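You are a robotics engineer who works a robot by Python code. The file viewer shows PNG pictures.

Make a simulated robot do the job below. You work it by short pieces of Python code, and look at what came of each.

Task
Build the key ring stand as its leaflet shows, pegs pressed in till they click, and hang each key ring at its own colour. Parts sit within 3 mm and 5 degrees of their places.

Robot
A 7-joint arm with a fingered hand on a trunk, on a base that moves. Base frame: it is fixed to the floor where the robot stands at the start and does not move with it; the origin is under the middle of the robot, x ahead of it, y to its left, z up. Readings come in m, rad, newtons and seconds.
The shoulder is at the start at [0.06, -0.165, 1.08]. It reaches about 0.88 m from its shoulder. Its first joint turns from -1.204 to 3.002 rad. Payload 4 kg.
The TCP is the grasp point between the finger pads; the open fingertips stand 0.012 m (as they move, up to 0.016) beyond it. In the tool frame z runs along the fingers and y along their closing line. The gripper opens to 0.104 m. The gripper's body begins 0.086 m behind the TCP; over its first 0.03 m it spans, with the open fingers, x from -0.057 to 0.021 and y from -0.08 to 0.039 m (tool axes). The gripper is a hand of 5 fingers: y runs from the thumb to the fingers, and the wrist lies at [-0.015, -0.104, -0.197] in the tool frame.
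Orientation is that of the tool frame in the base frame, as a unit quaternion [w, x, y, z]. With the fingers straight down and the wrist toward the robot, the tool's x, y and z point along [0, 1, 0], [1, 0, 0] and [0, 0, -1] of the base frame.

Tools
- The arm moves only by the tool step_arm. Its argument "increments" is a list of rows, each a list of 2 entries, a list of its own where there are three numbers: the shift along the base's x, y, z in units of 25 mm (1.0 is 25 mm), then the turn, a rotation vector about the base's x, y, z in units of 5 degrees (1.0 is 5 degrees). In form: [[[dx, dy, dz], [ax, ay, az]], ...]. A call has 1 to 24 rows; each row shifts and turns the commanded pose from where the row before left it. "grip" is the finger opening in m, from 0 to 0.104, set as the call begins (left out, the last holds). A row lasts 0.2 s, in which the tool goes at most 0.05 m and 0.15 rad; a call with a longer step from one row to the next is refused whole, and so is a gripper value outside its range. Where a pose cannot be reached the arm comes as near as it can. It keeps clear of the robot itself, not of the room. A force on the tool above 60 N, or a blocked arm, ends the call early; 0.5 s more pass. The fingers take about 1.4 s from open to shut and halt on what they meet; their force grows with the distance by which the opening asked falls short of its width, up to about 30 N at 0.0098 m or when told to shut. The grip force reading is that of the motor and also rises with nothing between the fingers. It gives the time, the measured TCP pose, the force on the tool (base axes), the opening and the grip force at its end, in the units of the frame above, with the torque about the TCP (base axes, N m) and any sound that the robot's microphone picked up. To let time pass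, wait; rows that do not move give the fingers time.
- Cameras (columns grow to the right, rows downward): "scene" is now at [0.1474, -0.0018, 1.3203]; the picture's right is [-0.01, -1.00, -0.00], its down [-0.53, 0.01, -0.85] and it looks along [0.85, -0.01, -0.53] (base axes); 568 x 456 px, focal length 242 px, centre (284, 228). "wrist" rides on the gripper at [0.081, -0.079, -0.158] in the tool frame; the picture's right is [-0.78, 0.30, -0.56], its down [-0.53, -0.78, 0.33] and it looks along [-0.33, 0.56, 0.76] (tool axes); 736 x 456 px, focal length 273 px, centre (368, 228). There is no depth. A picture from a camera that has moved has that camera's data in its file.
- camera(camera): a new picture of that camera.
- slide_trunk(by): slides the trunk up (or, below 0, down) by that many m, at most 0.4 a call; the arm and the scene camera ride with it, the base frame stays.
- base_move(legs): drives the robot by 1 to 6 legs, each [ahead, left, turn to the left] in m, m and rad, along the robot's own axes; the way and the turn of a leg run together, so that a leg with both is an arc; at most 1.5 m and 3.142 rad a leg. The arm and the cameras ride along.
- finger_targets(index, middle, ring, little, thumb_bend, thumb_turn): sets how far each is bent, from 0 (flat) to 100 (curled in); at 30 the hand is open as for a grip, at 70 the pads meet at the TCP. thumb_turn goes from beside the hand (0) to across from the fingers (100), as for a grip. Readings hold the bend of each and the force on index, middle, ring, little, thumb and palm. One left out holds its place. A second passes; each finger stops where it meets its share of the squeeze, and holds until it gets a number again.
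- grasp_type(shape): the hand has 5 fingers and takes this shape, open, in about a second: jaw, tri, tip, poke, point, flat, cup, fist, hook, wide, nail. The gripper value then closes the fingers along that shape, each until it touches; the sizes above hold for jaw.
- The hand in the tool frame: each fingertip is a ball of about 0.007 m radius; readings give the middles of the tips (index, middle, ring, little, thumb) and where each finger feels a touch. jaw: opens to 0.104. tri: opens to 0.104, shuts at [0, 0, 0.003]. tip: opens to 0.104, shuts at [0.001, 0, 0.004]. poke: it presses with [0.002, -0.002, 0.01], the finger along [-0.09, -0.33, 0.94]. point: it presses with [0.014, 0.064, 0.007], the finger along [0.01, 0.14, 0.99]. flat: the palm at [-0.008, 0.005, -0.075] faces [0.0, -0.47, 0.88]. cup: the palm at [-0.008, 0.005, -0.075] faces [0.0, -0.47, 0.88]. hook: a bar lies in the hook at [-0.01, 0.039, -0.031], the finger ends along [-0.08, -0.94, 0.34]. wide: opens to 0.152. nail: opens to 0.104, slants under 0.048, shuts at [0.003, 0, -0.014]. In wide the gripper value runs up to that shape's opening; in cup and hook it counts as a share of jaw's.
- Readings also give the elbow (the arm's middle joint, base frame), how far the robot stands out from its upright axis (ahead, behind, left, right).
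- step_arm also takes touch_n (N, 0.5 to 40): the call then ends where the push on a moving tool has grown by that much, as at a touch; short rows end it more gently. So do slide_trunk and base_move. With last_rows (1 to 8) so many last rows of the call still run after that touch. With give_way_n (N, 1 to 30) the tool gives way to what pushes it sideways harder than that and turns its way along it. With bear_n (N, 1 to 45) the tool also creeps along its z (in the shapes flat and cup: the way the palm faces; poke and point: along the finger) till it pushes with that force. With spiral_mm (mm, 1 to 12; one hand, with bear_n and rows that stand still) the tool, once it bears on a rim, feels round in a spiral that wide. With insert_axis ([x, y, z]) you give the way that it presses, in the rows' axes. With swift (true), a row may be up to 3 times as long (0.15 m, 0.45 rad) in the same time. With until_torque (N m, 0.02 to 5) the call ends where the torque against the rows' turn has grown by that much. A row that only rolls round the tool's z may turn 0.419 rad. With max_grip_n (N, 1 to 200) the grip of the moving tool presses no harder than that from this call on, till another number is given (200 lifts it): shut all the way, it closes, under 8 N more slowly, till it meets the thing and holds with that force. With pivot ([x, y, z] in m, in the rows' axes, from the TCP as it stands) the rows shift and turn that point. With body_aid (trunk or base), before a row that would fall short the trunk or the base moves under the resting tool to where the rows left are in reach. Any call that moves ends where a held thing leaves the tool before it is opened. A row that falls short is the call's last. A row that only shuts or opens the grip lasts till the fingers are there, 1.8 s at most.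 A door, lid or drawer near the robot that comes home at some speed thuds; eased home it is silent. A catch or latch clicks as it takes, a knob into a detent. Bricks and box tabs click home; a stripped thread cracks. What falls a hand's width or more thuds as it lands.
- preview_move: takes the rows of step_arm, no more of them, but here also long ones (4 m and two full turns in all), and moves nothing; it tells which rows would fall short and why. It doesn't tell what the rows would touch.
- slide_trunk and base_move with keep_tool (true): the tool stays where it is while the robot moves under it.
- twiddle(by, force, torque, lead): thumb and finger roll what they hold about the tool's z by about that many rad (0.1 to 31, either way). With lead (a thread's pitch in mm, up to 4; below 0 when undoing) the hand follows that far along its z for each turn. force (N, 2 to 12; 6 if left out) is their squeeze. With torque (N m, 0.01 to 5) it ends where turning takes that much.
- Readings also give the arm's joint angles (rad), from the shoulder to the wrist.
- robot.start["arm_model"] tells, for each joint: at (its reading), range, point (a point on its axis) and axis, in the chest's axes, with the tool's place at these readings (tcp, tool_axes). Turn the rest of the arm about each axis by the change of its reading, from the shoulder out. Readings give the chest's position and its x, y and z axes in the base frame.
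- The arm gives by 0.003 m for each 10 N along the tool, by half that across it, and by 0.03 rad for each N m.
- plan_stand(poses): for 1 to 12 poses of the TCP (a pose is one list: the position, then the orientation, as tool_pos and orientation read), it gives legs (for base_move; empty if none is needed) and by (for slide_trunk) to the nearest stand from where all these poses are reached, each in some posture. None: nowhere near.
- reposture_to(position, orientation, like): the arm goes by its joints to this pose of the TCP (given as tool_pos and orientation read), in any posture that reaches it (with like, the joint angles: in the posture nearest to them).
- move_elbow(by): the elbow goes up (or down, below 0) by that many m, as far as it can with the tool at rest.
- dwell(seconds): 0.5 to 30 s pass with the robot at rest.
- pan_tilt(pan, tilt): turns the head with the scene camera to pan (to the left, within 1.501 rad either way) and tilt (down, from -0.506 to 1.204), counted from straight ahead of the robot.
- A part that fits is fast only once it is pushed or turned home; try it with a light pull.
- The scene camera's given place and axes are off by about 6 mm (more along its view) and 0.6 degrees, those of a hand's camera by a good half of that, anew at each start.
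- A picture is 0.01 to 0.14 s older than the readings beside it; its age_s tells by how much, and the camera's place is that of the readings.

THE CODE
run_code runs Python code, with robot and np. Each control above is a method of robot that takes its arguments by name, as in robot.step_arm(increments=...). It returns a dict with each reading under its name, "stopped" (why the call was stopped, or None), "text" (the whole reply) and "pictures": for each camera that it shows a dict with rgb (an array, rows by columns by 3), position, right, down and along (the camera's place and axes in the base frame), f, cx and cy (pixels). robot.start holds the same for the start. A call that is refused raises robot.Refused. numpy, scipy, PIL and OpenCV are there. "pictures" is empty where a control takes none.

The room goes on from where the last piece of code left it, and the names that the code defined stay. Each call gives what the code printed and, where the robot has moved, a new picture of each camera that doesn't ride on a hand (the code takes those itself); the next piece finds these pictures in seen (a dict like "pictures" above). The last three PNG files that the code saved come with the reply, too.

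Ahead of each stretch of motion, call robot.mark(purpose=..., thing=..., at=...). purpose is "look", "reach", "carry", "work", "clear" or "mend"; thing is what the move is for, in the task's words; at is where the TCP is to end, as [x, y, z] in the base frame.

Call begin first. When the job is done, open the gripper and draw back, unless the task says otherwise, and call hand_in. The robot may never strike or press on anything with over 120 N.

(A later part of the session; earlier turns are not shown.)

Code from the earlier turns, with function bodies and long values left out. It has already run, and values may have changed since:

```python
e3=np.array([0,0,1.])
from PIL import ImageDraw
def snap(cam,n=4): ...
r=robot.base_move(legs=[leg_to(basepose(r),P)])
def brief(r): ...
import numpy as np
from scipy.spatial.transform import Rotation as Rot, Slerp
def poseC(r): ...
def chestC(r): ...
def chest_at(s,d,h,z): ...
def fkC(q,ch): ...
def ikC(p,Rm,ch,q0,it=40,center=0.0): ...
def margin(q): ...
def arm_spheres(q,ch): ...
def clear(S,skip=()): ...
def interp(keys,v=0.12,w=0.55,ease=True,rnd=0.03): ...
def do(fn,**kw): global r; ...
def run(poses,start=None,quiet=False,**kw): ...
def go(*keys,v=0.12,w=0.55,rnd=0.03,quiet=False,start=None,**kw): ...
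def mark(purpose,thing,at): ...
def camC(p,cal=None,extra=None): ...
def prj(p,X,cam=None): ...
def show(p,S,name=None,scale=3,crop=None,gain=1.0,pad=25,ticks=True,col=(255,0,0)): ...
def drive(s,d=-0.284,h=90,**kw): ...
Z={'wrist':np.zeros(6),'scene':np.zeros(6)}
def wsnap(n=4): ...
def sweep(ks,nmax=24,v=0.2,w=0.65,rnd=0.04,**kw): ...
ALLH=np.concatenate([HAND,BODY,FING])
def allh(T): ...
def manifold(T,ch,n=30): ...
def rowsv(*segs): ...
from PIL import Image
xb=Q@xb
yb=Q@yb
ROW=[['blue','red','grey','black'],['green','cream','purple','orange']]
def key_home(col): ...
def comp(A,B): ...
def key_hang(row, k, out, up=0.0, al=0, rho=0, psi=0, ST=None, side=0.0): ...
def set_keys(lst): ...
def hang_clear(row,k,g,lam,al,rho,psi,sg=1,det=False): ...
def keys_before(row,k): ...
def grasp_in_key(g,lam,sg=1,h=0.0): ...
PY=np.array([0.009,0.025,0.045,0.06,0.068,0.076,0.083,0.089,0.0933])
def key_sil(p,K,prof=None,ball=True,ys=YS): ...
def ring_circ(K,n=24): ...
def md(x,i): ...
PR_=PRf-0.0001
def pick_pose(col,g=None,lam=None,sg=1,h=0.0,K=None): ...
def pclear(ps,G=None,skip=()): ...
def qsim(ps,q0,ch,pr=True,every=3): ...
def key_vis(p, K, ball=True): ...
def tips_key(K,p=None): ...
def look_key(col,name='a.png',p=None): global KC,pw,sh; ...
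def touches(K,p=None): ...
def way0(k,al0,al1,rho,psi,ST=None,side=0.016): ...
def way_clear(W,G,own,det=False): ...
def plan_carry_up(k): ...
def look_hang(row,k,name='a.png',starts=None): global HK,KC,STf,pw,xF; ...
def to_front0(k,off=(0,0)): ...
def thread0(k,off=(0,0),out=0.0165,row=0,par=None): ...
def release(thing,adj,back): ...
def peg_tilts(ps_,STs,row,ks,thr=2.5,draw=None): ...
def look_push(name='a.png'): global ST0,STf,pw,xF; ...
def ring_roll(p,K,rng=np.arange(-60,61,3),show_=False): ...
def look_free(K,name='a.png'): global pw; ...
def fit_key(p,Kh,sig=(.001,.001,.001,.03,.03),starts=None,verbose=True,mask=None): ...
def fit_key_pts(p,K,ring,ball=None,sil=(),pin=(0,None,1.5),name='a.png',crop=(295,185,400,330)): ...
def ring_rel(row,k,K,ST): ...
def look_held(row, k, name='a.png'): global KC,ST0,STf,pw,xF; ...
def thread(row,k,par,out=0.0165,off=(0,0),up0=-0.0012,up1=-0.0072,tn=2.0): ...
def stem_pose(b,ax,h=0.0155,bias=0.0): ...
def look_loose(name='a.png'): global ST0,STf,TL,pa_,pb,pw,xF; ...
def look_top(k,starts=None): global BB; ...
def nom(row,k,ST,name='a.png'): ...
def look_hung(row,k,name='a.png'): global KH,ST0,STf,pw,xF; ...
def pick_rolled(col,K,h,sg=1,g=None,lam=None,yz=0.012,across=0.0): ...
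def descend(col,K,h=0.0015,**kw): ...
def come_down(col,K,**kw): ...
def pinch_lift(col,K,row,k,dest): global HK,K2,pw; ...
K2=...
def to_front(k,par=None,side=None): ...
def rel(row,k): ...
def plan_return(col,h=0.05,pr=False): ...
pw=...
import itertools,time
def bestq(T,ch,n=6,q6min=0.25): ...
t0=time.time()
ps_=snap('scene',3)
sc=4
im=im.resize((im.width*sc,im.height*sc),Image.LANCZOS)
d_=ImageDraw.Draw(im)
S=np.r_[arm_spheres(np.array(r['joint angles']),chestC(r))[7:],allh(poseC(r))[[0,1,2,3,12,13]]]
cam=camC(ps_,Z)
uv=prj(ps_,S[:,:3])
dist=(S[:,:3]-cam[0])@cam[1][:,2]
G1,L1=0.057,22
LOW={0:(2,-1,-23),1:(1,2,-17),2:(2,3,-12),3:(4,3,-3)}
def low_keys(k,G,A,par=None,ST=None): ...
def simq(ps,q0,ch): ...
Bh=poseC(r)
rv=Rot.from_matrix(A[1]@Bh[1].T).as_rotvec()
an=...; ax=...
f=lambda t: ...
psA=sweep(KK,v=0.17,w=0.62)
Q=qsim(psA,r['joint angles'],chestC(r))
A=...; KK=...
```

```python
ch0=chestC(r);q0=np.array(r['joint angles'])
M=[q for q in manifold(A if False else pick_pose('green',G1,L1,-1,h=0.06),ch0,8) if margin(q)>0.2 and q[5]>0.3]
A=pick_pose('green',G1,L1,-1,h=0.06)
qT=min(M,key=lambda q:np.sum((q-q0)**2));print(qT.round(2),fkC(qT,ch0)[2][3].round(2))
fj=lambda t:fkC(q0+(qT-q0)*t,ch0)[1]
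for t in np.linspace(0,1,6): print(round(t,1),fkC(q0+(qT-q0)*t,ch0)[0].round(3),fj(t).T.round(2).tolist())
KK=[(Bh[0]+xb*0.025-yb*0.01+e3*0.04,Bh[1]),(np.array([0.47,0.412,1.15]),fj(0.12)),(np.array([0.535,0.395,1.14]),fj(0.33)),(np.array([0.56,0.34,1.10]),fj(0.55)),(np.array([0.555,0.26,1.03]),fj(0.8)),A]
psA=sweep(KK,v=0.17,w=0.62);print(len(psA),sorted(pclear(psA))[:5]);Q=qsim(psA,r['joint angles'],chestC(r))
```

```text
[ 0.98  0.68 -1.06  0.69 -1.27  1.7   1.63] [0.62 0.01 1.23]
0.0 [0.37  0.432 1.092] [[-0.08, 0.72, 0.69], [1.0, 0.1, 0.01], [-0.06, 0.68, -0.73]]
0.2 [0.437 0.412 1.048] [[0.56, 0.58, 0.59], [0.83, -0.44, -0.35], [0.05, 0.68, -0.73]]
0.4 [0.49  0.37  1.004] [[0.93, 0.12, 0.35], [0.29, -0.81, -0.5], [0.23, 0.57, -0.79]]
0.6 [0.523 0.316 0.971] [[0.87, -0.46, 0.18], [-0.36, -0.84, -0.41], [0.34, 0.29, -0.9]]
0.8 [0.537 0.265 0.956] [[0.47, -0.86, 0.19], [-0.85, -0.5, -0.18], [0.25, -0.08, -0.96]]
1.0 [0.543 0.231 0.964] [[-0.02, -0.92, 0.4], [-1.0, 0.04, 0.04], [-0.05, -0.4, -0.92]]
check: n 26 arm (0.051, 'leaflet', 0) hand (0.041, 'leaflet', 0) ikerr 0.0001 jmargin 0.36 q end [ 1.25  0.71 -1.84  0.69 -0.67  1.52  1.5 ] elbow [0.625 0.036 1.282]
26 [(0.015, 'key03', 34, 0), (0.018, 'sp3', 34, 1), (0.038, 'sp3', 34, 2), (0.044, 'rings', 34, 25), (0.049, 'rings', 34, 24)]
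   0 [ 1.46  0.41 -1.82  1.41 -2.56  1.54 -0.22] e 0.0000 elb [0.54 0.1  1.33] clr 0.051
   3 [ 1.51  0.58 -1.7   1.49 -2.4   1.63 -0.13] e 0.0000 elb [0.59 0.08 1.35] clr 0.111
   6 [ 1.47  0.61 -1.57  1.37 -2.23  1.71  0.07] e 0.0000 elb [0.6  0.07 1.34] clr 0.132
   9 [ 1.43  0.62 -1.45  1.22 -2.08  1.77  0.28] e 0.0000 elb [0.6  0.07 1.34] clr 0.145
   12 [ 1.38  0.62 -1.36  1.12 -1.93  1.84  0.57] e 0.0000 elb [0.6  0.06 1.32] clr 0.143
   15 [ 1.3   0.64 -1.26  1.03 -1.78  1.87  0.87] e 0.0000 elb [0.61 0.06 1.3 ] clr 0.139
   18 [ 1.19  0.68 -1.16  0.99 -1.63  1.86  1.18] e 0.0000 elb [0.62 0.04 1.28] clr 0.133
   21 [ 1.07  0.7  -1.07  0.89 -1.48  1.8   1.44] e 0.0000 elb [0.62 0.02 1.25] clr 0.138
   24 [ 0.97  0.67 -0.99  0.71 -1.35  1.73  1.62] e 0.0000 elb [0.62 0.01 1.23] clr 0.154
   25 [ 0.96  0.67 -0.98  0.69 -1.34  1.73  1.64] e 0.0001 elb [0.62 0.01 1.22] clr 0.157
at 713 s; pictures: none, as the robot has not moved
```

```python
LOW={0:(2,-1,-23.5),1:(1,1.5,-19),2:(2,3,-12.5),3:(4,3,-3)}
qA=Q[-1,:7];A0=pick_pose('green',G1,L1,-1,h=0.06)
for sB,zB in ((0.50,1.18),(0.48,1.24)):
    q=qA;A=A0
    for t in np.linspace(0,1,8): q,e=ikC(A[0],A[1],chest_at(0.251+(sB-0.251)*t,-0.277,90,1.373),q)
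    print('after base',q.round(2),e)
    for t in np.linspace(0,1,8): q,e=ikC(A[0],A[1],chest_at(sB,-0.277,90,1.373+(zB-1.373)*t),q)
    ch=chest_at(sB,-0.277,90,zB);print('after trunk',q.round(2),e,fkC(q,ch)[2][3].round(2))
    G=grasp_in_key(G1,L1,-1)
    for k in range(4):
        col=ROW[1][k];keys_before(1,k);P=pick_pose(col,G1,L1,-1,h=0.003);P1=(P[0]+e3*0.02,P[1])
        print(col,hang_clear(1,k,G1,L1,*LOW[k],-1),pclear([P],skip=('rings','tray')))
        q=simq(interp([A,P,P1],0.1,0.5),q,ch)
        KK=low_keys(k,G,P1);ps=interp([P1]+KK,0.15,0.55,rnd=0.03);print('   ',len(ps),sorted(pclear(ps[2:],G))[:4]);q=simq(ps,q,ch)
        if k<3:
            A=pick_pose(ROW[1][k+1],G1,L1,-1,h=0.05);q=simq(interp(KK[::-1][:-1]+[A],0.15,0.55),q,ch)
set_keys([(0,j) for j in range(4)])
```

```text
after base [ 0.89  0.45 -1.03  1.08 -1.4   1.44  2.14] 1.2505936675196724e-05
after trunk [ 1.12  0.54 -0.94  1.36 -1.28  1.62  2.5 ] 4.650235492180425e-06 [0.83 0.06 1.06]
green (0.0118, 'leaflet', 0) [(0.015, 'counter', 34, 0)]
   q end [ 1.06  0.54 -0.96  1.35 -1.31  1.58  2.44] elbow [0.83 0.05 1.04] ikerr 0.0001 min clr 0.094 min q6 1.57 margin 0.39 min elbow z 1.04
    23 [(0.01, 'leaflet', 0, 18), (0.01, 'leaflet', 0, 19), (0.011, 'fob-bp0', -1, 20), (0.013, 'fob-bp2', -1, 16)]
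   q end [ 0.97  0.03 -0.98  1.25 -1.85  0.64  1.34] elbow [0.66 0.07 1.  ] ikerr 0.0001 min clr -0.002 min q6 0.64 margin 0.42 min elbow z 0.99
   q end [ 1.09  0.67 -0.93  1.34 -1.23  1.68  2.37] elbow [0.86 0.03 1.06] ikerr 0.0001 min clr 0.002 min q6 0.65 margin 0.33 min elbow z 0.99
cream (0.0078, 'leaflet', 0) [(0.015, 'counter', 34, 0)]
   q end [ 1.05  0.67 -0.94  1.33 -1.25  1.65  2.33] elbow [0.86 0.03 1.05] ikerr 0.0002 min clr 0.109 min q6 1.64 margin 0.33 min elbow z 1.05
    21 [(0.007, 'leaflet', 0, 18), (0.008, 'leaflet', 0, 17), (0.013, 'fob-bp3', -1, 14), (0.014, 'fob-bp2', -1, 15)]
   q end [ 0.92  0.14 -0.96  1.37 -1.9   0.59  1.45] elbow [0.7  0.06 0.98] ikerr 0.0001 min clr 0.014 min q6 0.59 margin 0.36 min elbow z 0.98
   q end [ 1.12  0.84 -0.91  1.14 -1.18  1.86  2.09] elbow [0.91 0.   1.09] ikerr 0.0001 min clr 0.018 min q6 0.59 margin 0.15 min elbow z 0.98
purple (0.01, 'leaflet', 0) [(0.015, 'counter', 34, 0)]
   q end [ 1.07  0.84 -0.92  1.12 -1.2   1.83  2.04] elbow [ 0.91 -0.    1.08] ikerr 0.0002 min clr 0.131 min q6 1.82 margin 0.15 min elbow z 1.07
    20 [(0.01, 'leaflet', 0, 17), (0.011, 'fob-bp2', -1, 16), (0.013, 'fob-bp3', -1, 14), (0.019, 'fob-bp3', -1, 15)]
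   q end [ 0.89  0.25 -0.97  1.5  -2.07  0.56  1.69] elbow [0.73 0.05 0.98] ikerr 0.0001 min clr 0.02 min q6 0.56 margin 0.18 min elbow z 0.98
   q end [ 1.09  0.77 -0.91  1.27 -1.19  1.76  2.24] elbow [0.89 0.01 1.07] ikerr 0.0001 min clr 0.024 min q6 0.56 margin 0.24 min elbow z 0.98
orange (0.0089, 'key12', 25) [(0.015, 'counter', 34, 0)]
   q end [ 1.05  0.77 -0.92  1.25 -1.21  1.73  2.2 ] elbow [0.89 0.01 1.06] ikerr 0.0002 min clr 0.119 min q6 1.72 margin 0.25 min elbow z 1.06
    18 [(0.011, 'fob-bp3', -1, 14), (0.011, 'fob-bp3', -1, 15), (0.021, 'fob-bp3', -1, 13), (0.03, 'fob-rings', -1, 0)]
   q end [ 0.87  0.34 -0.97  1.62 -2.37  0.59  2.06] elbow [0.76 0.04 0.98] ikerr 0.0001 min clr 0.027 min q6 0.59 margin 0.27 min elbow z 0.98
after base [ 0.89  0.48 -1.02  1.08 -1.39  1.45  2.11] 1.0107619442650267e-05
after trunk [ 1.03  0.57 -0.96  1.32 -1.31  1.58  2.37] 2.146921541040861e-06 [0.81 0.04 1.1 ]
green (0.0118, 'leaflet', 0) [(0.015, 'counter', 34, 0)]
   q end [ 0.98  0.56 -0.98  1.28 -1.34  1.54  2.31] elbow [0.81 0.04 1.08] ikerr 0.0002 min clr 0.122 min q6 1.53 margin 0.43 min elbow z 1.08
    23 [(0.01, 'leaflet', 0, 18), (0.01, 'leaflet', 0, 19), (0.011, 'fob-bp0', -1, 20), (0.013, 'fob-bp2', -1, 16)]
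   q end [ 0.87  0.05 -0.96  1.2  -1.75  0.6   1.14] elbow [0.65 0.05 1.03] ikerr 0.0002 min clr -0.01 min q6 0.60 margin 0.45 min elbow z 1.02
   q end [ 1.01  0.69 -0.96  1.27 -1.26  1.63  2.24] elbow [0.85 0.02 1.11] ikerr 0.0001 min clr -0.005 min q6 0.61 margin 0.38 min elbow z 1.02
cream (0.0078, 'leaflet', 0) [(0.015, 'counter', 34, 0)]
   q end [ 0.98  0.68 -0.97  1.24 -1.28  1.6   2.19] elbow [0.84 0.02 1.1 ] ikerr 0.0002 min clr 0.131 min q6 1.60 margin 0.38 min elbow z 1.09
    21 [(0.007, 'leaflet', 0, 18), (0.008, 'leaflet', 0, 17), (0.013, 'fob-bp3', -1, 14), (0.014, 'fob-bp2', -1, 15)]
   q end [ 0.82  0.16 -0.95  1.32 -1.78  0.54  1.22] elbow [0.68 0.04 1.02] ikerr 0.0001 min clr 0.01 min q6 0.54 margin 0.40 min elbow z 1.02
   q end [ 1.05  0.83 -0.95  1.03 -1.22  1.81  1.93] elbow [ 0.88 -0.    1.13] ikerr 0.0001 min clr 0.014 min q6 0.54 margin 0.19 min elbow z 1.02
purple (0.01, 'leaflet', 0) [(0.015, 'counter', 34, 0)]
   q end [ 1.02  0.81 -0.96  1.   -1.24  1.78  1.88] elbow [ 0.88 -0.    1.12] ikerr 0.0001 min clr 0.147 min q6 1.78 margin 0.20 min elbow z 1.12
    20 [(0.01, 'leaflet', 0, 17), (0.011, 'fob-bp2', -1, 16), (0.013, 'fob-bp3', -1, 14), (0.019, 'fob-bp3', -1, 15)]
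   q end [ 0.79  0.28 -0.97  1.44 -1.93  0.47  1.47] elbow [0.72 0.03 1.02] ikerr 0.0001 min clr 0.02 min q6 0.47 margin 0.22 min elbow z 1.02
   q end [ 1.02  0.78 -0.95  1.18 -1.22  1.71  2.09] elbow [0.87 0.01 1.12] ikerr 0.0001 min clr 0.024 min q6 0.47 margin 0.29 min elbow z 1.02
orange (0.0089, 'key12', 25) [(0.015, 'counter', 34, 0)]
   q end [ 0.99  0.76 -0.96  1.15 -1.24  1.68  2.05] elbow [0.87 0.   1.11] ikerr 0.0002 min clr 0.139 min q6 1.68 margin 0.30 min elbow z 1.11
    18 [(0.011, 'fob-bp3', -1, 14), (0.011, 'fob-bp3', -1, 15), (0.021, 'fob-bp3', -1, 13), (0.03, 'fob-rings', -1, 0)]
   q end [ 0.77  0.37 -0.96  1.57 -2.3   0.48  1.91] elbow [0.75 0.02 1.02] ikerr 0.0001 min clr 0.027 min q6 0.47 margin 0.32 min elbow z 1.02
at 713 s; pictures: none, as the robot has not moved
```

```python
mark('reach','green key ring',pick_pose('green',G1,L1,-1)[0])
run(psA,grip=0.026)
K=look_key('green')
```

```text
stopped None | tcpC [0.5428 0.2312 0.9637] F [ 0.276   0.4938 -0.3   ] M [-0.0082  0.0289  0.01  ] w 0.0253 gf 0.1
  axesC [-0.017 -0.916  0.402] [-0.998  0.038  0.045] [-0.056 -0.4   -0.915] q [0.958, 0.67, -0.984, 0.696, -1.326, 1.726, 1.641]
  ff [0.0, 0.0, 0.0, 0.0, 0.0, 0.0] bend [59.0, 93.0, 95.0, 96.0, 60.0, 100.0] baseC [ 0.251  -0.2793] 89.5 chestz 1.3737 elbowC [0.618  0.0109 1.2248]
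  >> joints allow a turn about the tool's z of: [1.047, -0.175]
 tray shift [ 0.2 -0.3  1.5] sd [0.1 0.2 0.4] score 63 of 256 | own [-0.1  0.1] -0.1 score 20 of 64
 tips in key frame (across, along, above) mm [[23.6, 56.0, 59.5], [-18.0, 57.0, 59.2]]
at 719 s; pictures: scene, a.png
```

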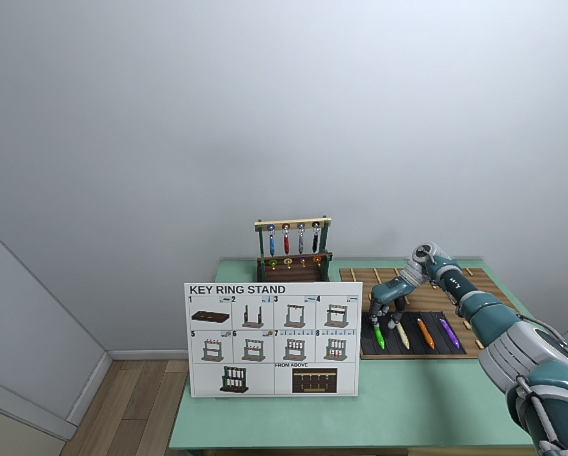

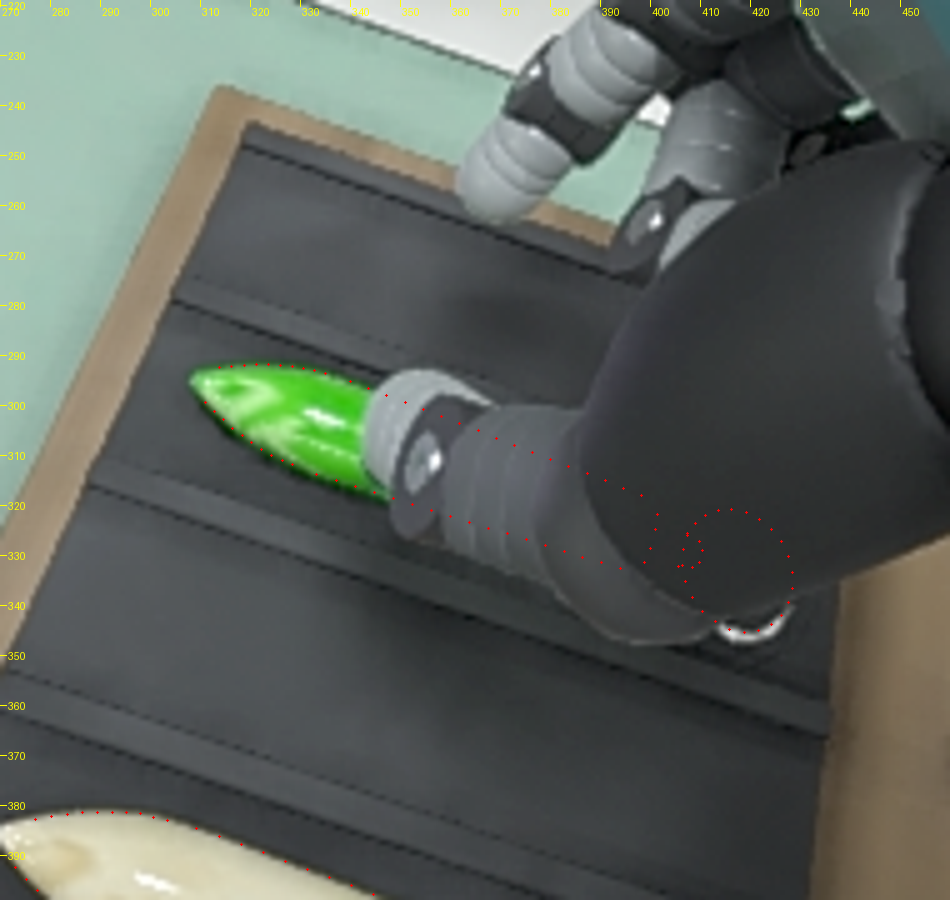

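```python
drive(0.50,-0.277,90,keep_tool=True)
if not r['stopped']:
    do('slide_trunk',by=1.21-chestC(r)[0][2] if isinstance(chestC(r),tuple) else 1.21-1.3737,keep_tool=True);brief(r)
K=look_key('green')
```

```text
stopped None | tcpC [0.5435 0.2311 0.9653] F [-0.4412 -0.6445  0.3   ] M [ 0.0138  0.0247 -0.03  ] w 0.0253 gf 0.1
  axesC [-0.009 -0.915  0.404] [-0.998  0.03   0.046] [-0.054 -0.403 -0.914] q [0.901, 0.456, -1.056, 1.098, -1.382, 1.422, 2.149]
  ff [0.1, 0.0, 0.0, 0.1, 0.0, 0.1] bend [59.0, 93.0, 95.0, 96.0, 60.0, 100.0] baseC [ 0.502  -0.2755] 90.3 chestz 1.3727 elbowC [0.8007 0.0362 1.1858]
stopped None | tcpC [0.5418 0.2309 0.9661] F [-0.3685  0.935  -1.    ] M [-0.0054  0.0192 -0.01  ] w 0.0253 gf 0.0
  axesC [-0.012 -0.915  0.404] [-0.998  0.033  0.045] [-0.055 -0.403 -0.914] q [1.089, 0.55, -0.983, 1.358, -1.279, 1.571, 2.457]
  ff [0.1, 0.0, 0.0, 0.0, 0.0, 0.1] bend [59.0, 93.0, 95.0, 96.0, 60.0, 100.0] baseC [ 0.5019 -0.2756] 90.3 chestz 1.212 elbowC [0.8277 0.0557 1.0835]
 tray shift [-0.8  1.2 -0.2] sd [0.1 0.2 0.4] score 57 of 256 | own [-0.1  0.2] -0.1 score 20 of 64
 tips in key frame (across, along, above) mm [[23.2, 55.9, 61.8], [-18.4, 56.7, 61.5]]
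at 727 s; pictures: scene, a.png
```

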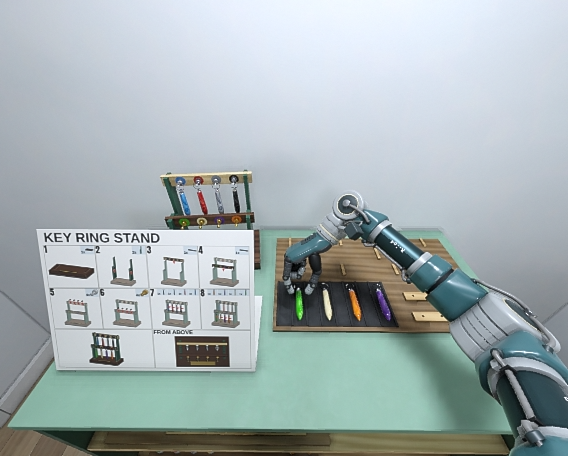

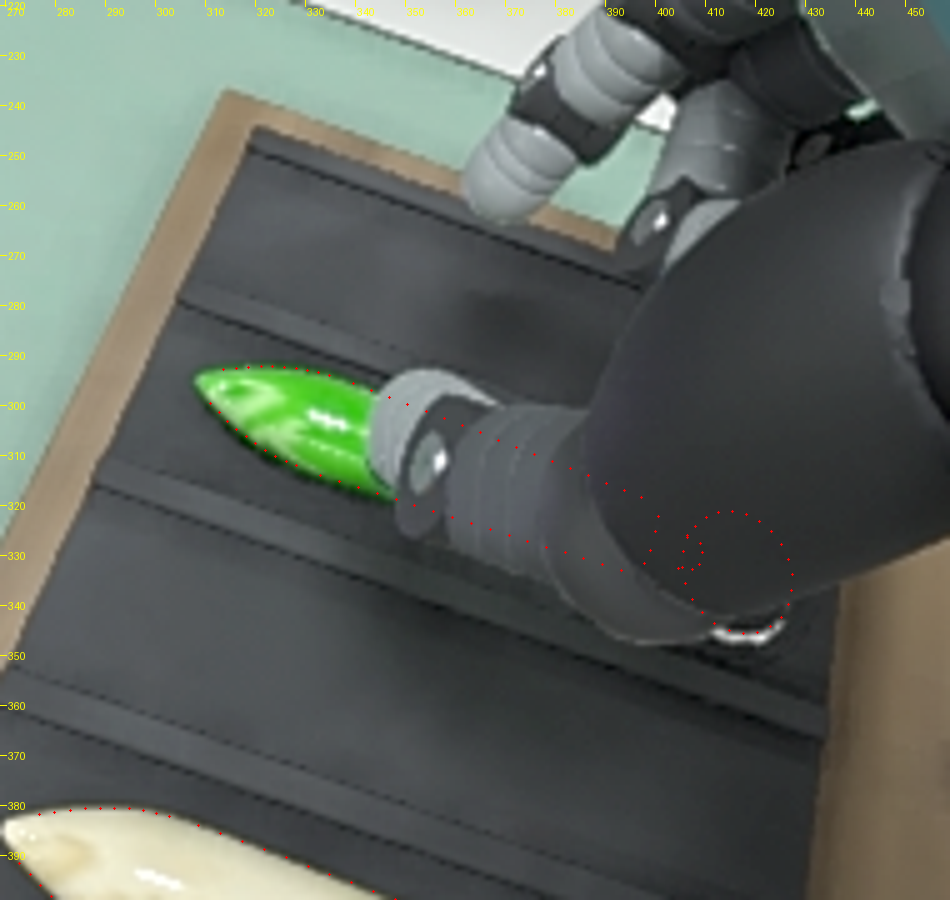

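```python
KW=dict(sg=-1,g=G1,lam=L1)
K=come_down('green',K,**KW);brief(r)
```

```text
tray shift [-0.7  0.3  0.1] sd [0.1 0.2 0.3] score 60 of 256 | own [0.1 0. ] -0.3 score 28 of 64
 tips in key frame (across, along, above) mm [[18.7, 57.1, 14.6], [-16.7, 57.6, 14.8]]
 look diff [ 0.5 -1.1  0.4]
 tips in key frame (across, along, above) mm [[18.7, 57.5, 14.8], [-16.7, 58.3, 14.9]]
stopped None | tcpC [0.5432 0.2298 0.9179] F [-0.9622 -0.2723 -0.2   ] M [-0.022   0.0042  0.01  ] w 0.0183 gf 0.0
  axesC [-0.031 -0.915  0.403] [-0.999  0.039  0.012] [-0.027 -0.402 -0.915] q [1.033, 0.543, -1.023, 1.332, -1.332, 1.518, 2.407]
  ff [0.0, 0.0, 0.0, 0.0, 0.0, 0.0] bend [61.0, 93.0, 95.0, 96.0, 63.0, 100.0] baseC [ 0.5018 -0.2756] 90.3 chestz 1.212 elbowC [0.8258 0.047  1.0648]
  >> joints allow a turn about the tool's z of: [0.524, -1.047]
at 729 s; pictures: scene, a.png
```

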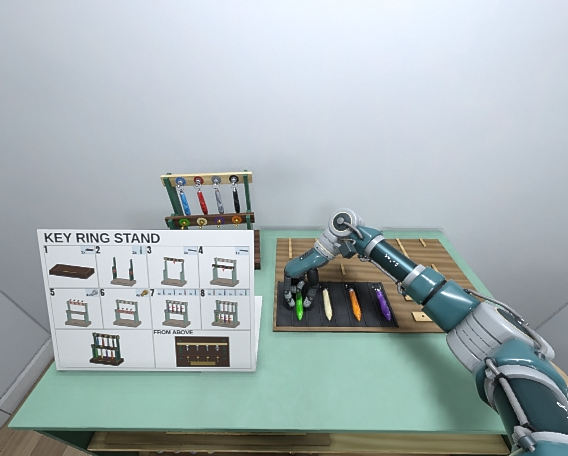

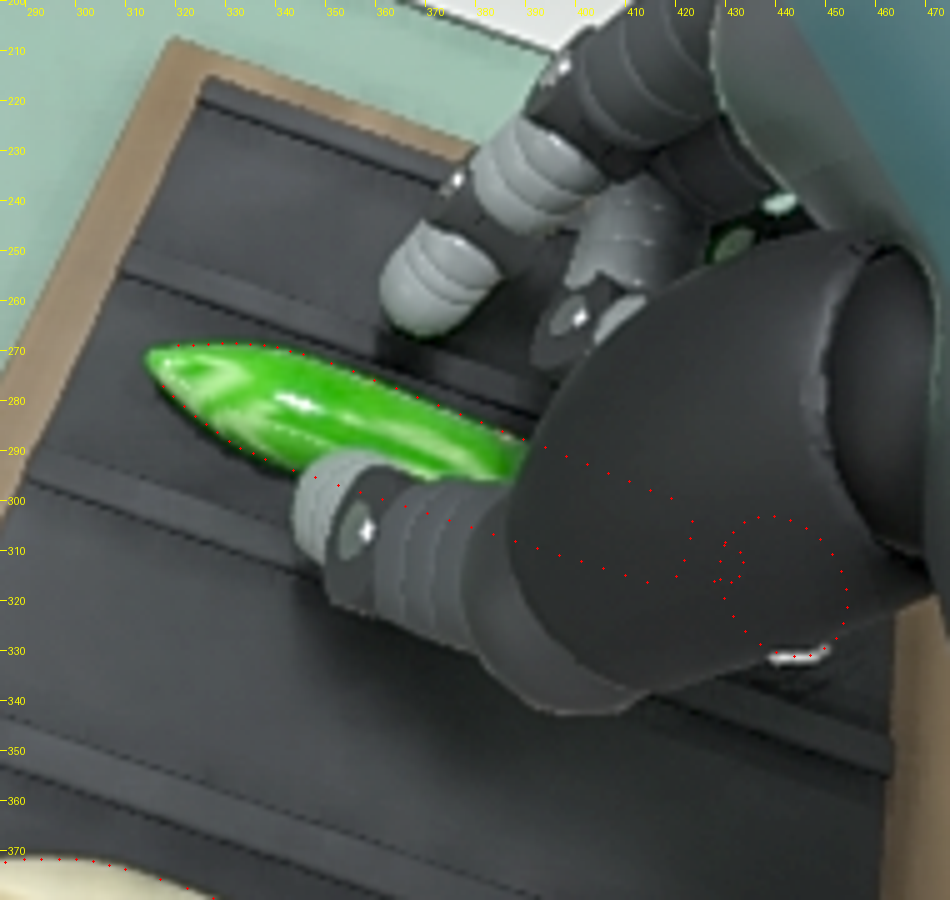

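```python
T=descend('green',K,**KW);K1=look_key('green');touches(K1)
```

```text
stopped stopped in row 4: the force on the tool changed by as much as was asked; the commanded pose now lies on the row's line, as far along as the tool got | tcpC [0.5433 0.2307 0.9065] F [-0.2197  0.0418  0.1   ] M [-0.0151  0.0165  0.03  ] w 0.0174 gf 0.1
  axesC [-0.036 -0.918  0.395] [-0.999  0.041  0.006] [-0.022 -0.394 -0.919] q [1.023, 0.539, -1.031, 1.321, -1.347, 1.504, 2.391]
  ff [0.1, 0.0, 0.0, 0.0, 0.6, 0.1] bend [62.0, 93.0, 95.0, 96.0, 63.0, 100.0] baseC [ 0.5019 -0.2756] 90.3 chestz 1.212 elbowC [0.8275 0.0483 1.0661]
  >> touch: [-, -, -, -, [-0.0057, -0.0195, 0.0121]] | joints allow a turn about the tool's z of: [0.524, -1.047] | stopped in row 4: the force on the tool changed by as much as was asked; the commanded pose now lies on the row's line, as far along as the tool got
 tray shift [-0.4 -0.1  0.6] sd [0.1 0.2 0.2] score 59 of 256 | own [0.  0.3] -0.2 score 26 of 64
 tips in key frame (across, along, above) mm [[18.8, 55.0, 3.5], [-15.4, 56.1, 4.2]]
   thumb touch in key frame [-17.5  53.9  -6.6] F 0.6
at 731 s; pictures: scene, a.png
```

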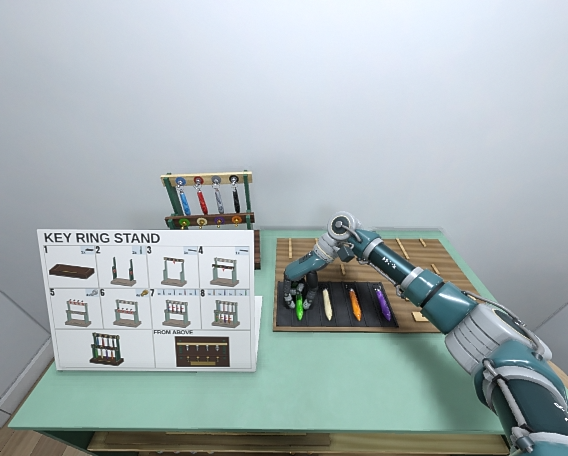

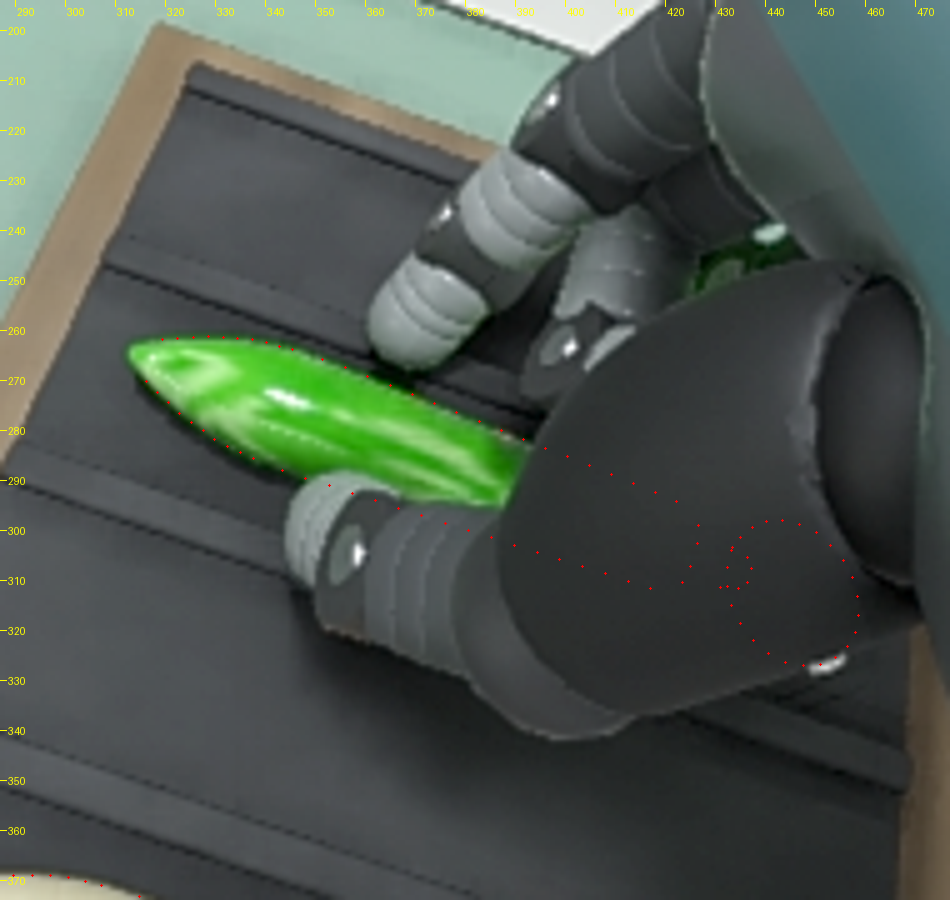

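```python
K=K1
pinch_lift('green',K,1,0,comp(key_hang(1,0,0.0165,-0.0072,*LOW[0]),grasp_in_key(G1,L1,-1))[0])
def show_low(K,name='a.png'):
    show(pw,np.r_[key_sil(pw,K)[key_vis(pw,K)],ring_circ(K)],name,scale=6,crop=(300,235,475,350),gain=1.3)
show_low(K2)
```

```text
closed None 0.005 [4.7, 0.1, 0.0, 0.0, 5.1, 0.0]
stopped stopped in row 5: the held thing left the tool; the commanded pose is now the measured one | tcpC [0.5458 0.2301 0.9253] F [ 0.3014 -0.3304  0.2   ] M [0. 0. 0.] w 0.0002 gf 2.6
  axesC [-0.036 -0.918  0.395] [-0.999  0.041  0.006] [-0.022 -0.394 -0.919] q [1.049, 0.548, -1.023, 1.344, -1.332, 1.524, 2.423]
  ff [0.0, 0.0, 0.0, 0.1, 0.0, 0.0] bend [67.0, 93.0, 95.0, 96.0, 70.0, 100.0] baseC [ 0.5018 -0.2756] 90.3 chestz 1.212 elbowC [0.8282 0.0469 1.0716]
  >> joints allow a turn about the tool's z of: [0.349, -1.047] | stopped in row 5: the held thing left the tool; the commanded pose is now the measured one
 key change [-0.2  0.3 -0.1] [ 0.7 -1.4] score 16 of 64 | pinch in key [ 0.6 55.6  3.6] t in tool [ 0.934 -0.009  0.357]
 tips in key frame (across, along, above) mm [[8.2, 56.0, 2.8], [-3.4, 55.4, 3.0]]
at 734 s; pictures: scene, a.png
```

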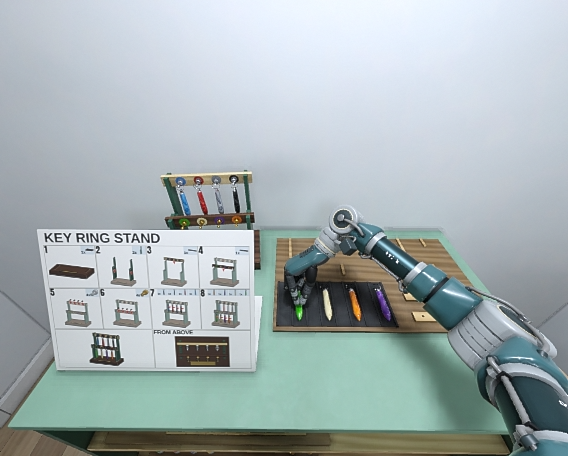

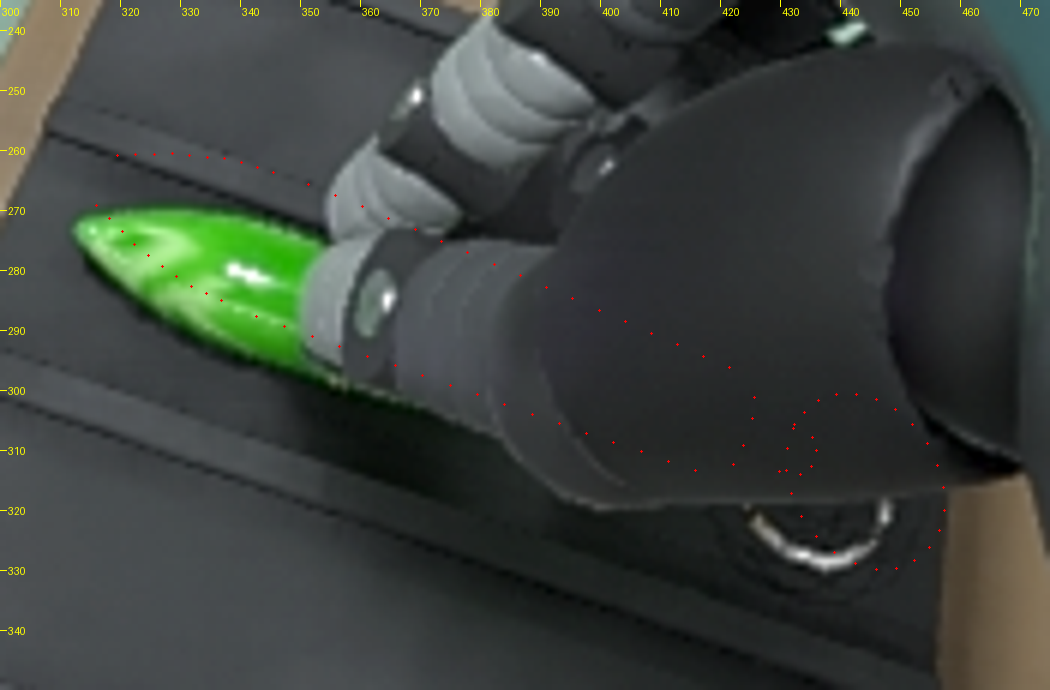

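```python
K1=look_key('green','a.png')
print(r['fingertips'],r['bend'])
ps_=snap('scene',3);Image.fromarray(ps_['rgb']).crop((260,250,410,340)).resize((1200,720),Image.LANCZOS).save('b.png')
```

```text
tray shift [-1.9  1.3 -0.4] sd [0.1 0.2 0.4] score 52 of 256 | own [-1.4 -0.2] -0.5 score 15 of 64
 tips in key frame (across, along, above) mm [[5.6, 57.0, 23.1], [-6.0, 56.7, 23.3]]
[[0.0005, 0.006, 0.0047], [-0.0082, -0.0034, -0.0475], [-0.025, -0.0068, -0.0556], [-0.0365, -0.008, -0.0616], [0.0, -0.0056, 0.0042]] [67.0, 93.0, 95.0, 96.0, 70.0, 100.0]
at 734 s; pictures: a.png, b.png
```

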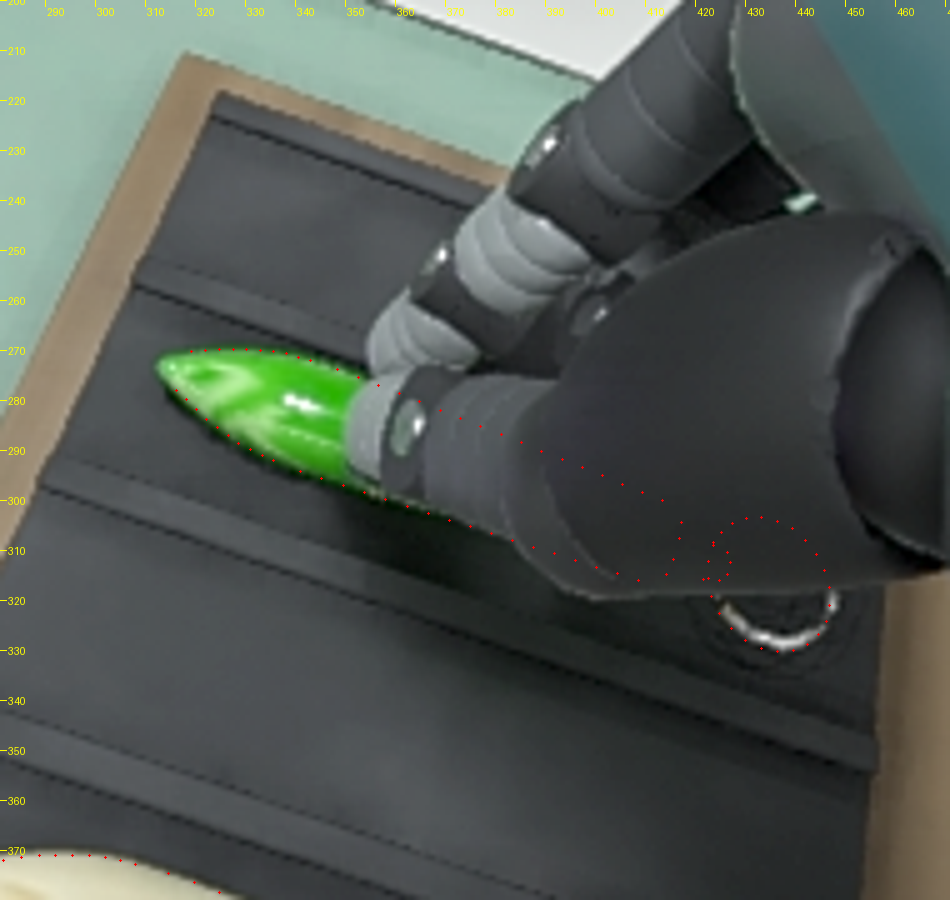

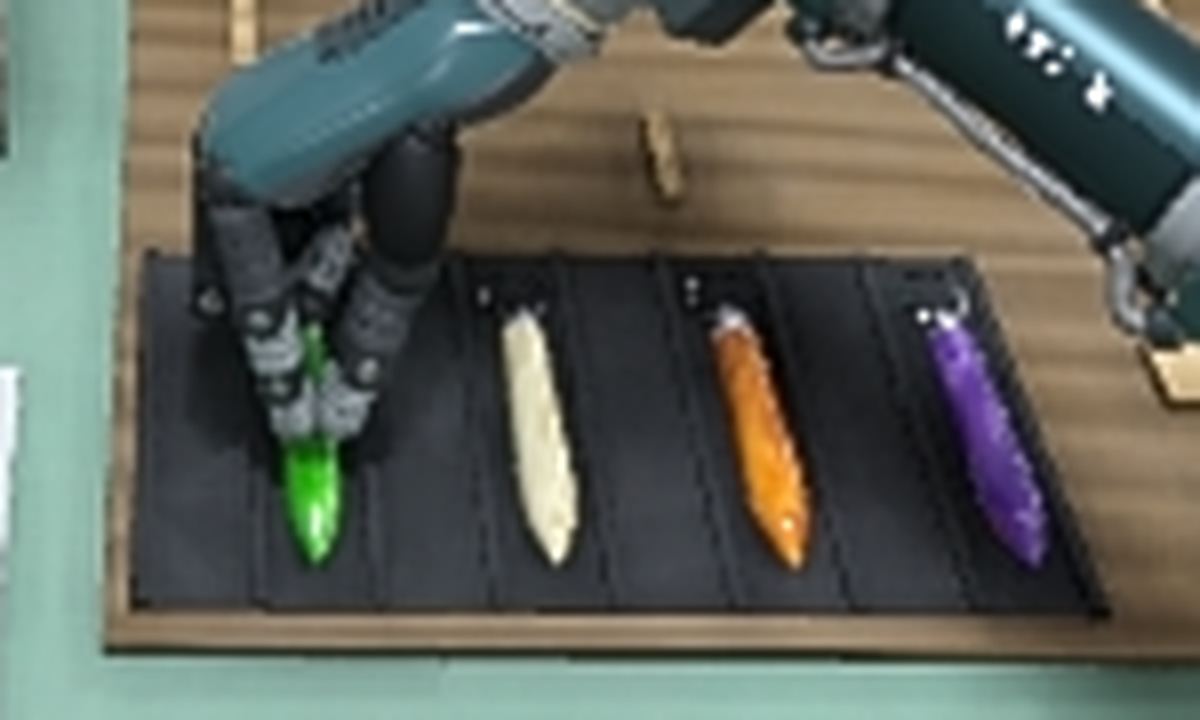

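```python
pw=wsnap(8)
g_=pw['rgb'].astype(float).mean(2)
im=Image.fromarray(np.clip((pw['rgb'].astype(float)-20)*3,0,255).astype(np.uint8)).crop((240,200,480,400)).resize((1440,1200),Image.BICUBIC);d_=ImageDraw.Draw(im)
for x in range(240,480,10): d_.line([((x-240+.5)*6,0),((x-240+.5)*6,8)],fill='yellow');d_.text(((x-240)*6-6,10),str(x),fill='yellow')
for y in range(200,400,10): d_.line([(0,(y-200+.5)*6),(8,(y-200+.5)*6)],fill='yellow');d_.text((10,(y-200)*6-3),str(y),fill='yellow')
im.save('a.png')
cam=camC(pw,Z);print(cam[0])
def bp(uv,z):
    v=cam[1]@np.array([(uv[0]-pw['cx'])/pw['f'],(uv[1]-pw['cy'])/pw['f'],1]);return cam[0]+v*(z-cam[0][2])/v[2]
# profile across s at fixed d
from scipy.ndimage import map_coordinates
for z in (0.895,):
    ss=np.arange(0.48,0.61,0.0005);prof=0
    for d0 in np.arange(0.176,0.19,0.001):
        uv=prj(pw,np.c_[ss,np.full_like(ss,d0),np.full_like(ss,z)]);prof=prof+map_coordinates(g_,[uv[:,1],uv[:,0]],order=1)/14
    print([(round(a*1000,1),round(b)) for a,b in zip(ss,prof)][::2])
print(K1[0],K1[0]+K1[1][:,1]*0.057,key_home('green')[0],PY,PR_)
```

```text
[0.6204 0.215  1.1056]
[(np.float64(480.0), 111), (np.float64(481.0), 113), (np.float64(482.0), 114), (np.float64(483.0), 115), (np.float64(484.0), 107), (np.float64(485.0), 82), (np.float64(486.0), 76), (np.float64(487.0), 77), (np.float64(488.0), 78), (np.float64(489.0), 77), (np.float64(490.0), 67), (np.float64(491.0), 65), (np.float64(492.0), 74), (np.float64(493.0), 75), (np.float64(494.0), 76), (np.float64(495.0), 77), (np.float64(496.0), 78), (np.float64(497.0), 81), (np.float64(498.0), 82), (np.float64(499.0), 82), (np.float64(500.0), 83), (np.float64(501.0), 83), (np.float64(502.0), 83), (np.float64(503.0), 84), (np.float64(504.0), 84), (np.float64(505.0), 84), (np.float64(506.0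), 84), (np.float64(507.0), 84), (np.float64(508.0), 83), (np.float64(509.0), 83), (np.float64(510.0), 83), (np.float64(511.0), 83), (np.float64(512.0), 82), (np.float64(513.0), 81), (np.float64(514.0), 82), (np.float64(515.0), 81), (np.float64(516.0), 81), (np.float64(517.0), 80), (np.float64(518.0), 80), (np.float64(519.0), 79), (np.float64(520.0), 78), (np.float64(521.0), 77), (np.float64(522.0), 77), (np.float64(523.0), 77), (np.float64(524.0), 78), (np.float64(525.0), 78), (np.float64(526.0), 68), (np.float64(527.0), 66), (np.float64(528.0), 75), (np.float64(529.0), 77), (np.float64(530.0), 78), (np.float64(531.0), 79), (np.float64(532.0), 80), (np.float64(533.0), 82), (np.float64(534.0), 83), (np.float64(535.0), 83), (np.float64(536.0), 83), (np.float64(537.0), 83), (np.float64(538.0), 83), (np.float64(539.0), 83), (np.float64(540.0), 83), (np.float64(541.0), 84), (np.float64(542.0), 84), (np.float64(543.0), 84), (np.float64(544.0), 83), (np.float64(545.0), 82), (np.float64(546.0), 83), (np.float64(547.0), 83), (np.float64(548.0), 83), (np.float64(549.0), 82), (np.float64(550.0), 83), (np.float64(551.0), 82), (np.float64(552.0), 82), (np.float64(553.0), 82), (np.float64(554.0), 81), (np.float64(555.0), 79), (np.float64(556.0), 79), (np.float64(557.0), 79), (np.float64(558.0), 80), (np.float64(559.0), 81), (np.float64(560.0), 81), (np.float64(561.0), 81), (np.float64(562.0), 73), (np.float64(563.0), 76), (np.float64(564.0), 80), (np.float64(565.0), 83), (np.float64(566.0), 83), (np.float64(567.0), 85), (np.float64(568.0), 88), (np.float64(569.0), 88), (np.float64(570.0), 89), (np.float64(571.0), 88), (np.float64(572.0), 88), (np.float64(573.0), 89), (np.float64(574.0), 88), (np.float64(575.0), 89), (np.float64(576.0), 88), (np.float64(577.0), 88), (np.float64(578.0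), 88), (np.float64(579.0), 88), (np.float64(580.0), 88), (np.float64(581.0), 88), (np.float64(582.0), 87), (np.float64(583.0), 89), (np.float64(584.0), 88), (np.float64(585.0), 88), (np.float64(586.0), 89), (np.float64(587.0), 88), (np.float64(588.0), 87), (np.float64(589.0), 86), (np.float64(590.0), 84), (np.float64(591.0), 82), (np.float64(592.0), 82), (np.float64(593.0), 77), (np.float64(594.0), 83), (np.float64(595.0), 83), (np.float64(596.0), 84), (np.float64(597.0), 84), (np.float64(598.0), 78), (np.float64(599.0), 77), (np.float64(600.0), 80), (np.float64(601.0), 80), (np.float64(602.0), 83), (np.float64(603.0), 84), (np.float64(604.0), 85), (np.float64(605.0), 86), (np.float64(606.0), 84), (np.float64(607.0), 83), (np.float64(608.0), 83), (np.float64(609.0), 83)]
[0.5412 0.2854 0.8988] [0.5408 0.2284 0.9002] [0.5442 0.2843 0.8992] [0.009  0.025  0.045  0.06   0.068  0.076  0.083  0.089  0.0933] [0.0064 0.007  0.0077 0.0082 0.0083 0.0077 0.0057 0.0031 0.0004]
at 734 s; pictures: a.png
```

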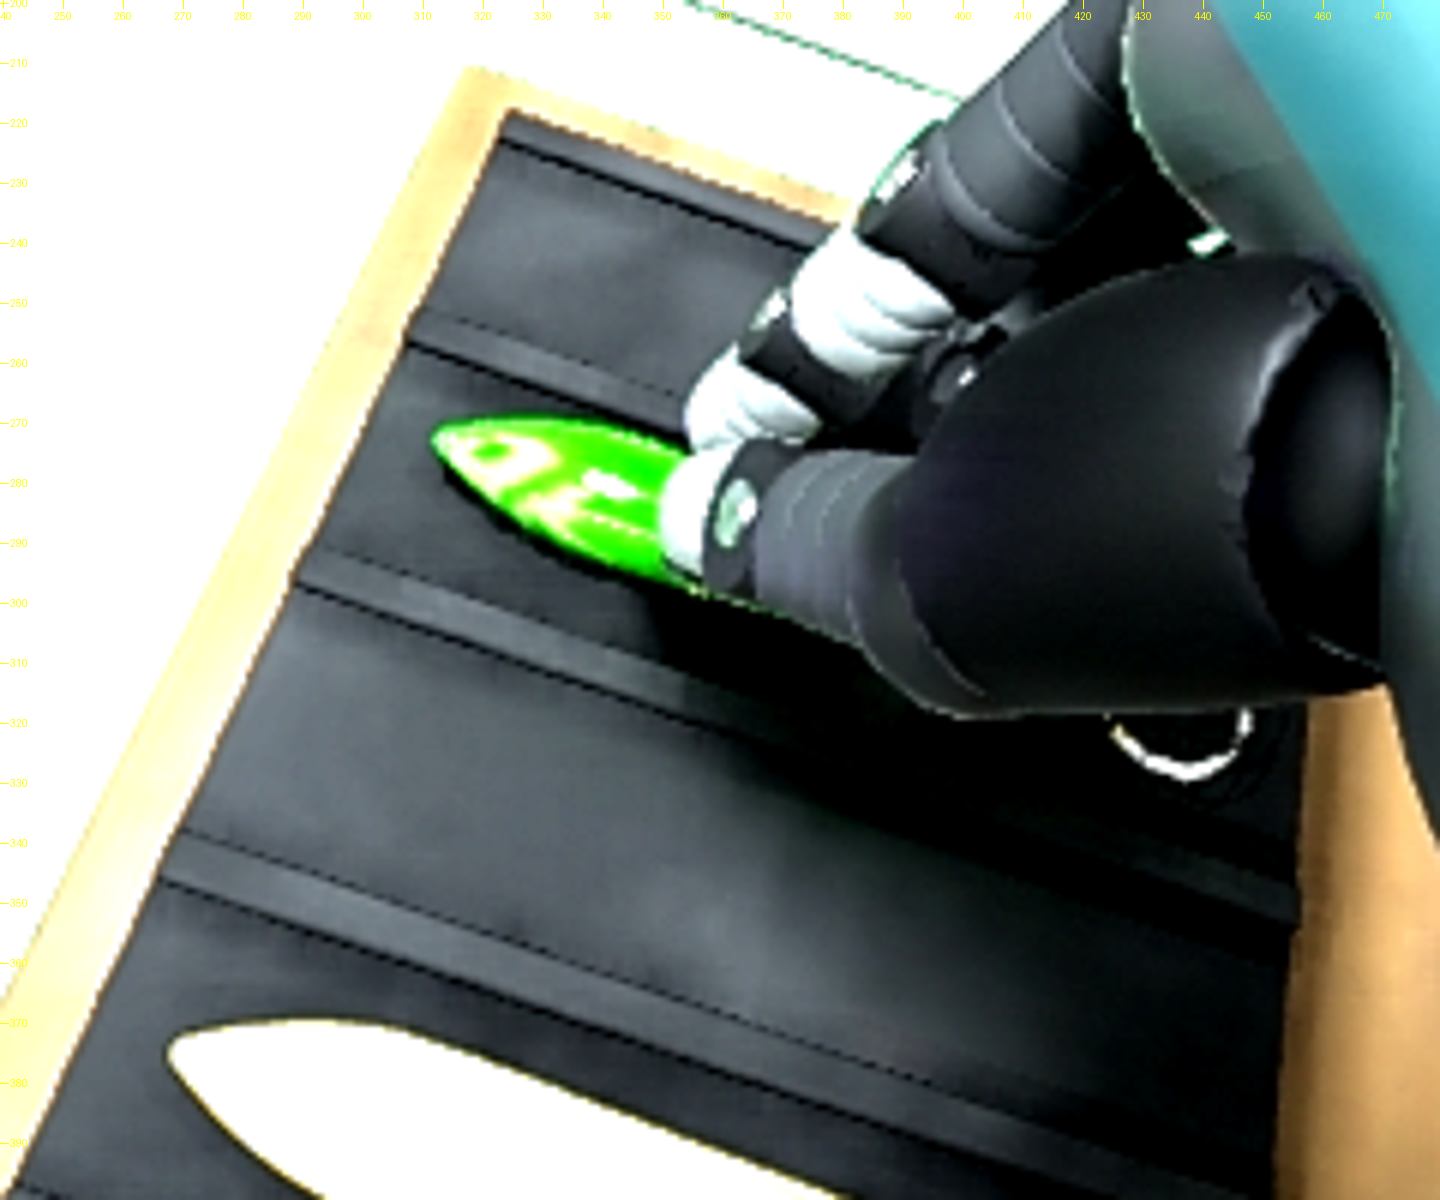

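```python
K=K1
T0=pick_rolled('green',K,0.0,**KW)
print(T0[0],pw['tool'][0],pw['tool_read'][0])
mark('mend','green key ring',T0[0]+np.array([-0.006,0,0.002]))
zoff=pw['tool'][0][2]-pw['tool_read'][0][2];print(zoff)
P1=(np.r_[T0[0][:2],0.9175],T0[1]);P2=(np.r_[T0[0][0]-0.001,T0[0][1],0.9090],T0[1]);P3=(np.r_[T0[0][0]-0.0062,T0[0][1],0.9080],T0[1])
do('step_arm',increments=rowsv((np.zeros(3),1)),grip=0.0205,max_grip_n=3.5)
go(P1,P2,P3,start=pw['tool'],v=0.025,w=0.2,rnd=0.002,quiet=True,touch_n=1.8);brief(r)
pw=wsnap(4);tips_key(K);touches(K);show_low(K)
ps_=snap('scene',4);Image.fromarray(ps_['rgb']).crop((270,265,340,330)).resize((840,780),Image.LANCZOS).save('b.png')
```

```text
[0.5393 0.2304 0.9036] [0.5413 0.2311 0.9274] [0.5458 0.2301 0.9253]
0.0020702570908555096
stopped None | tcpC [0.5348 0.229  0.9064] F [-0.5755  0.5646 -0.7   ] M [-0.0123  0.0069 -0.03  ] w 0.0183 gf 0.1
  axesC [-0.038 -0.918  0.394] [-0.999  0.048  0.016] [-0.034 -0.393 -0.919] q [1.019, 0.532, -1.033, 1.326, -1.346, 1.487, 2.403]
  ff [0.0, 0.0, 0.0, 0.0, 0.0, 0.0] bend [62.0, 93.0, 95.0, 96.0, 63.0, 100.0] baseC [ 0.5019 -0.2756] 90.3 chestz 1.212 elbowC [0.8224 0.0479 1.0618]
  >> joints allow a turn about the tool's z of: [0.349, -1.047]
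 tips in key frame (across, along, above) mm [[23.7, 57.2, 3.8], [-12.4, 58.6, 3.9]]
at 737 s; pictures: scene, a.png, b.png
```

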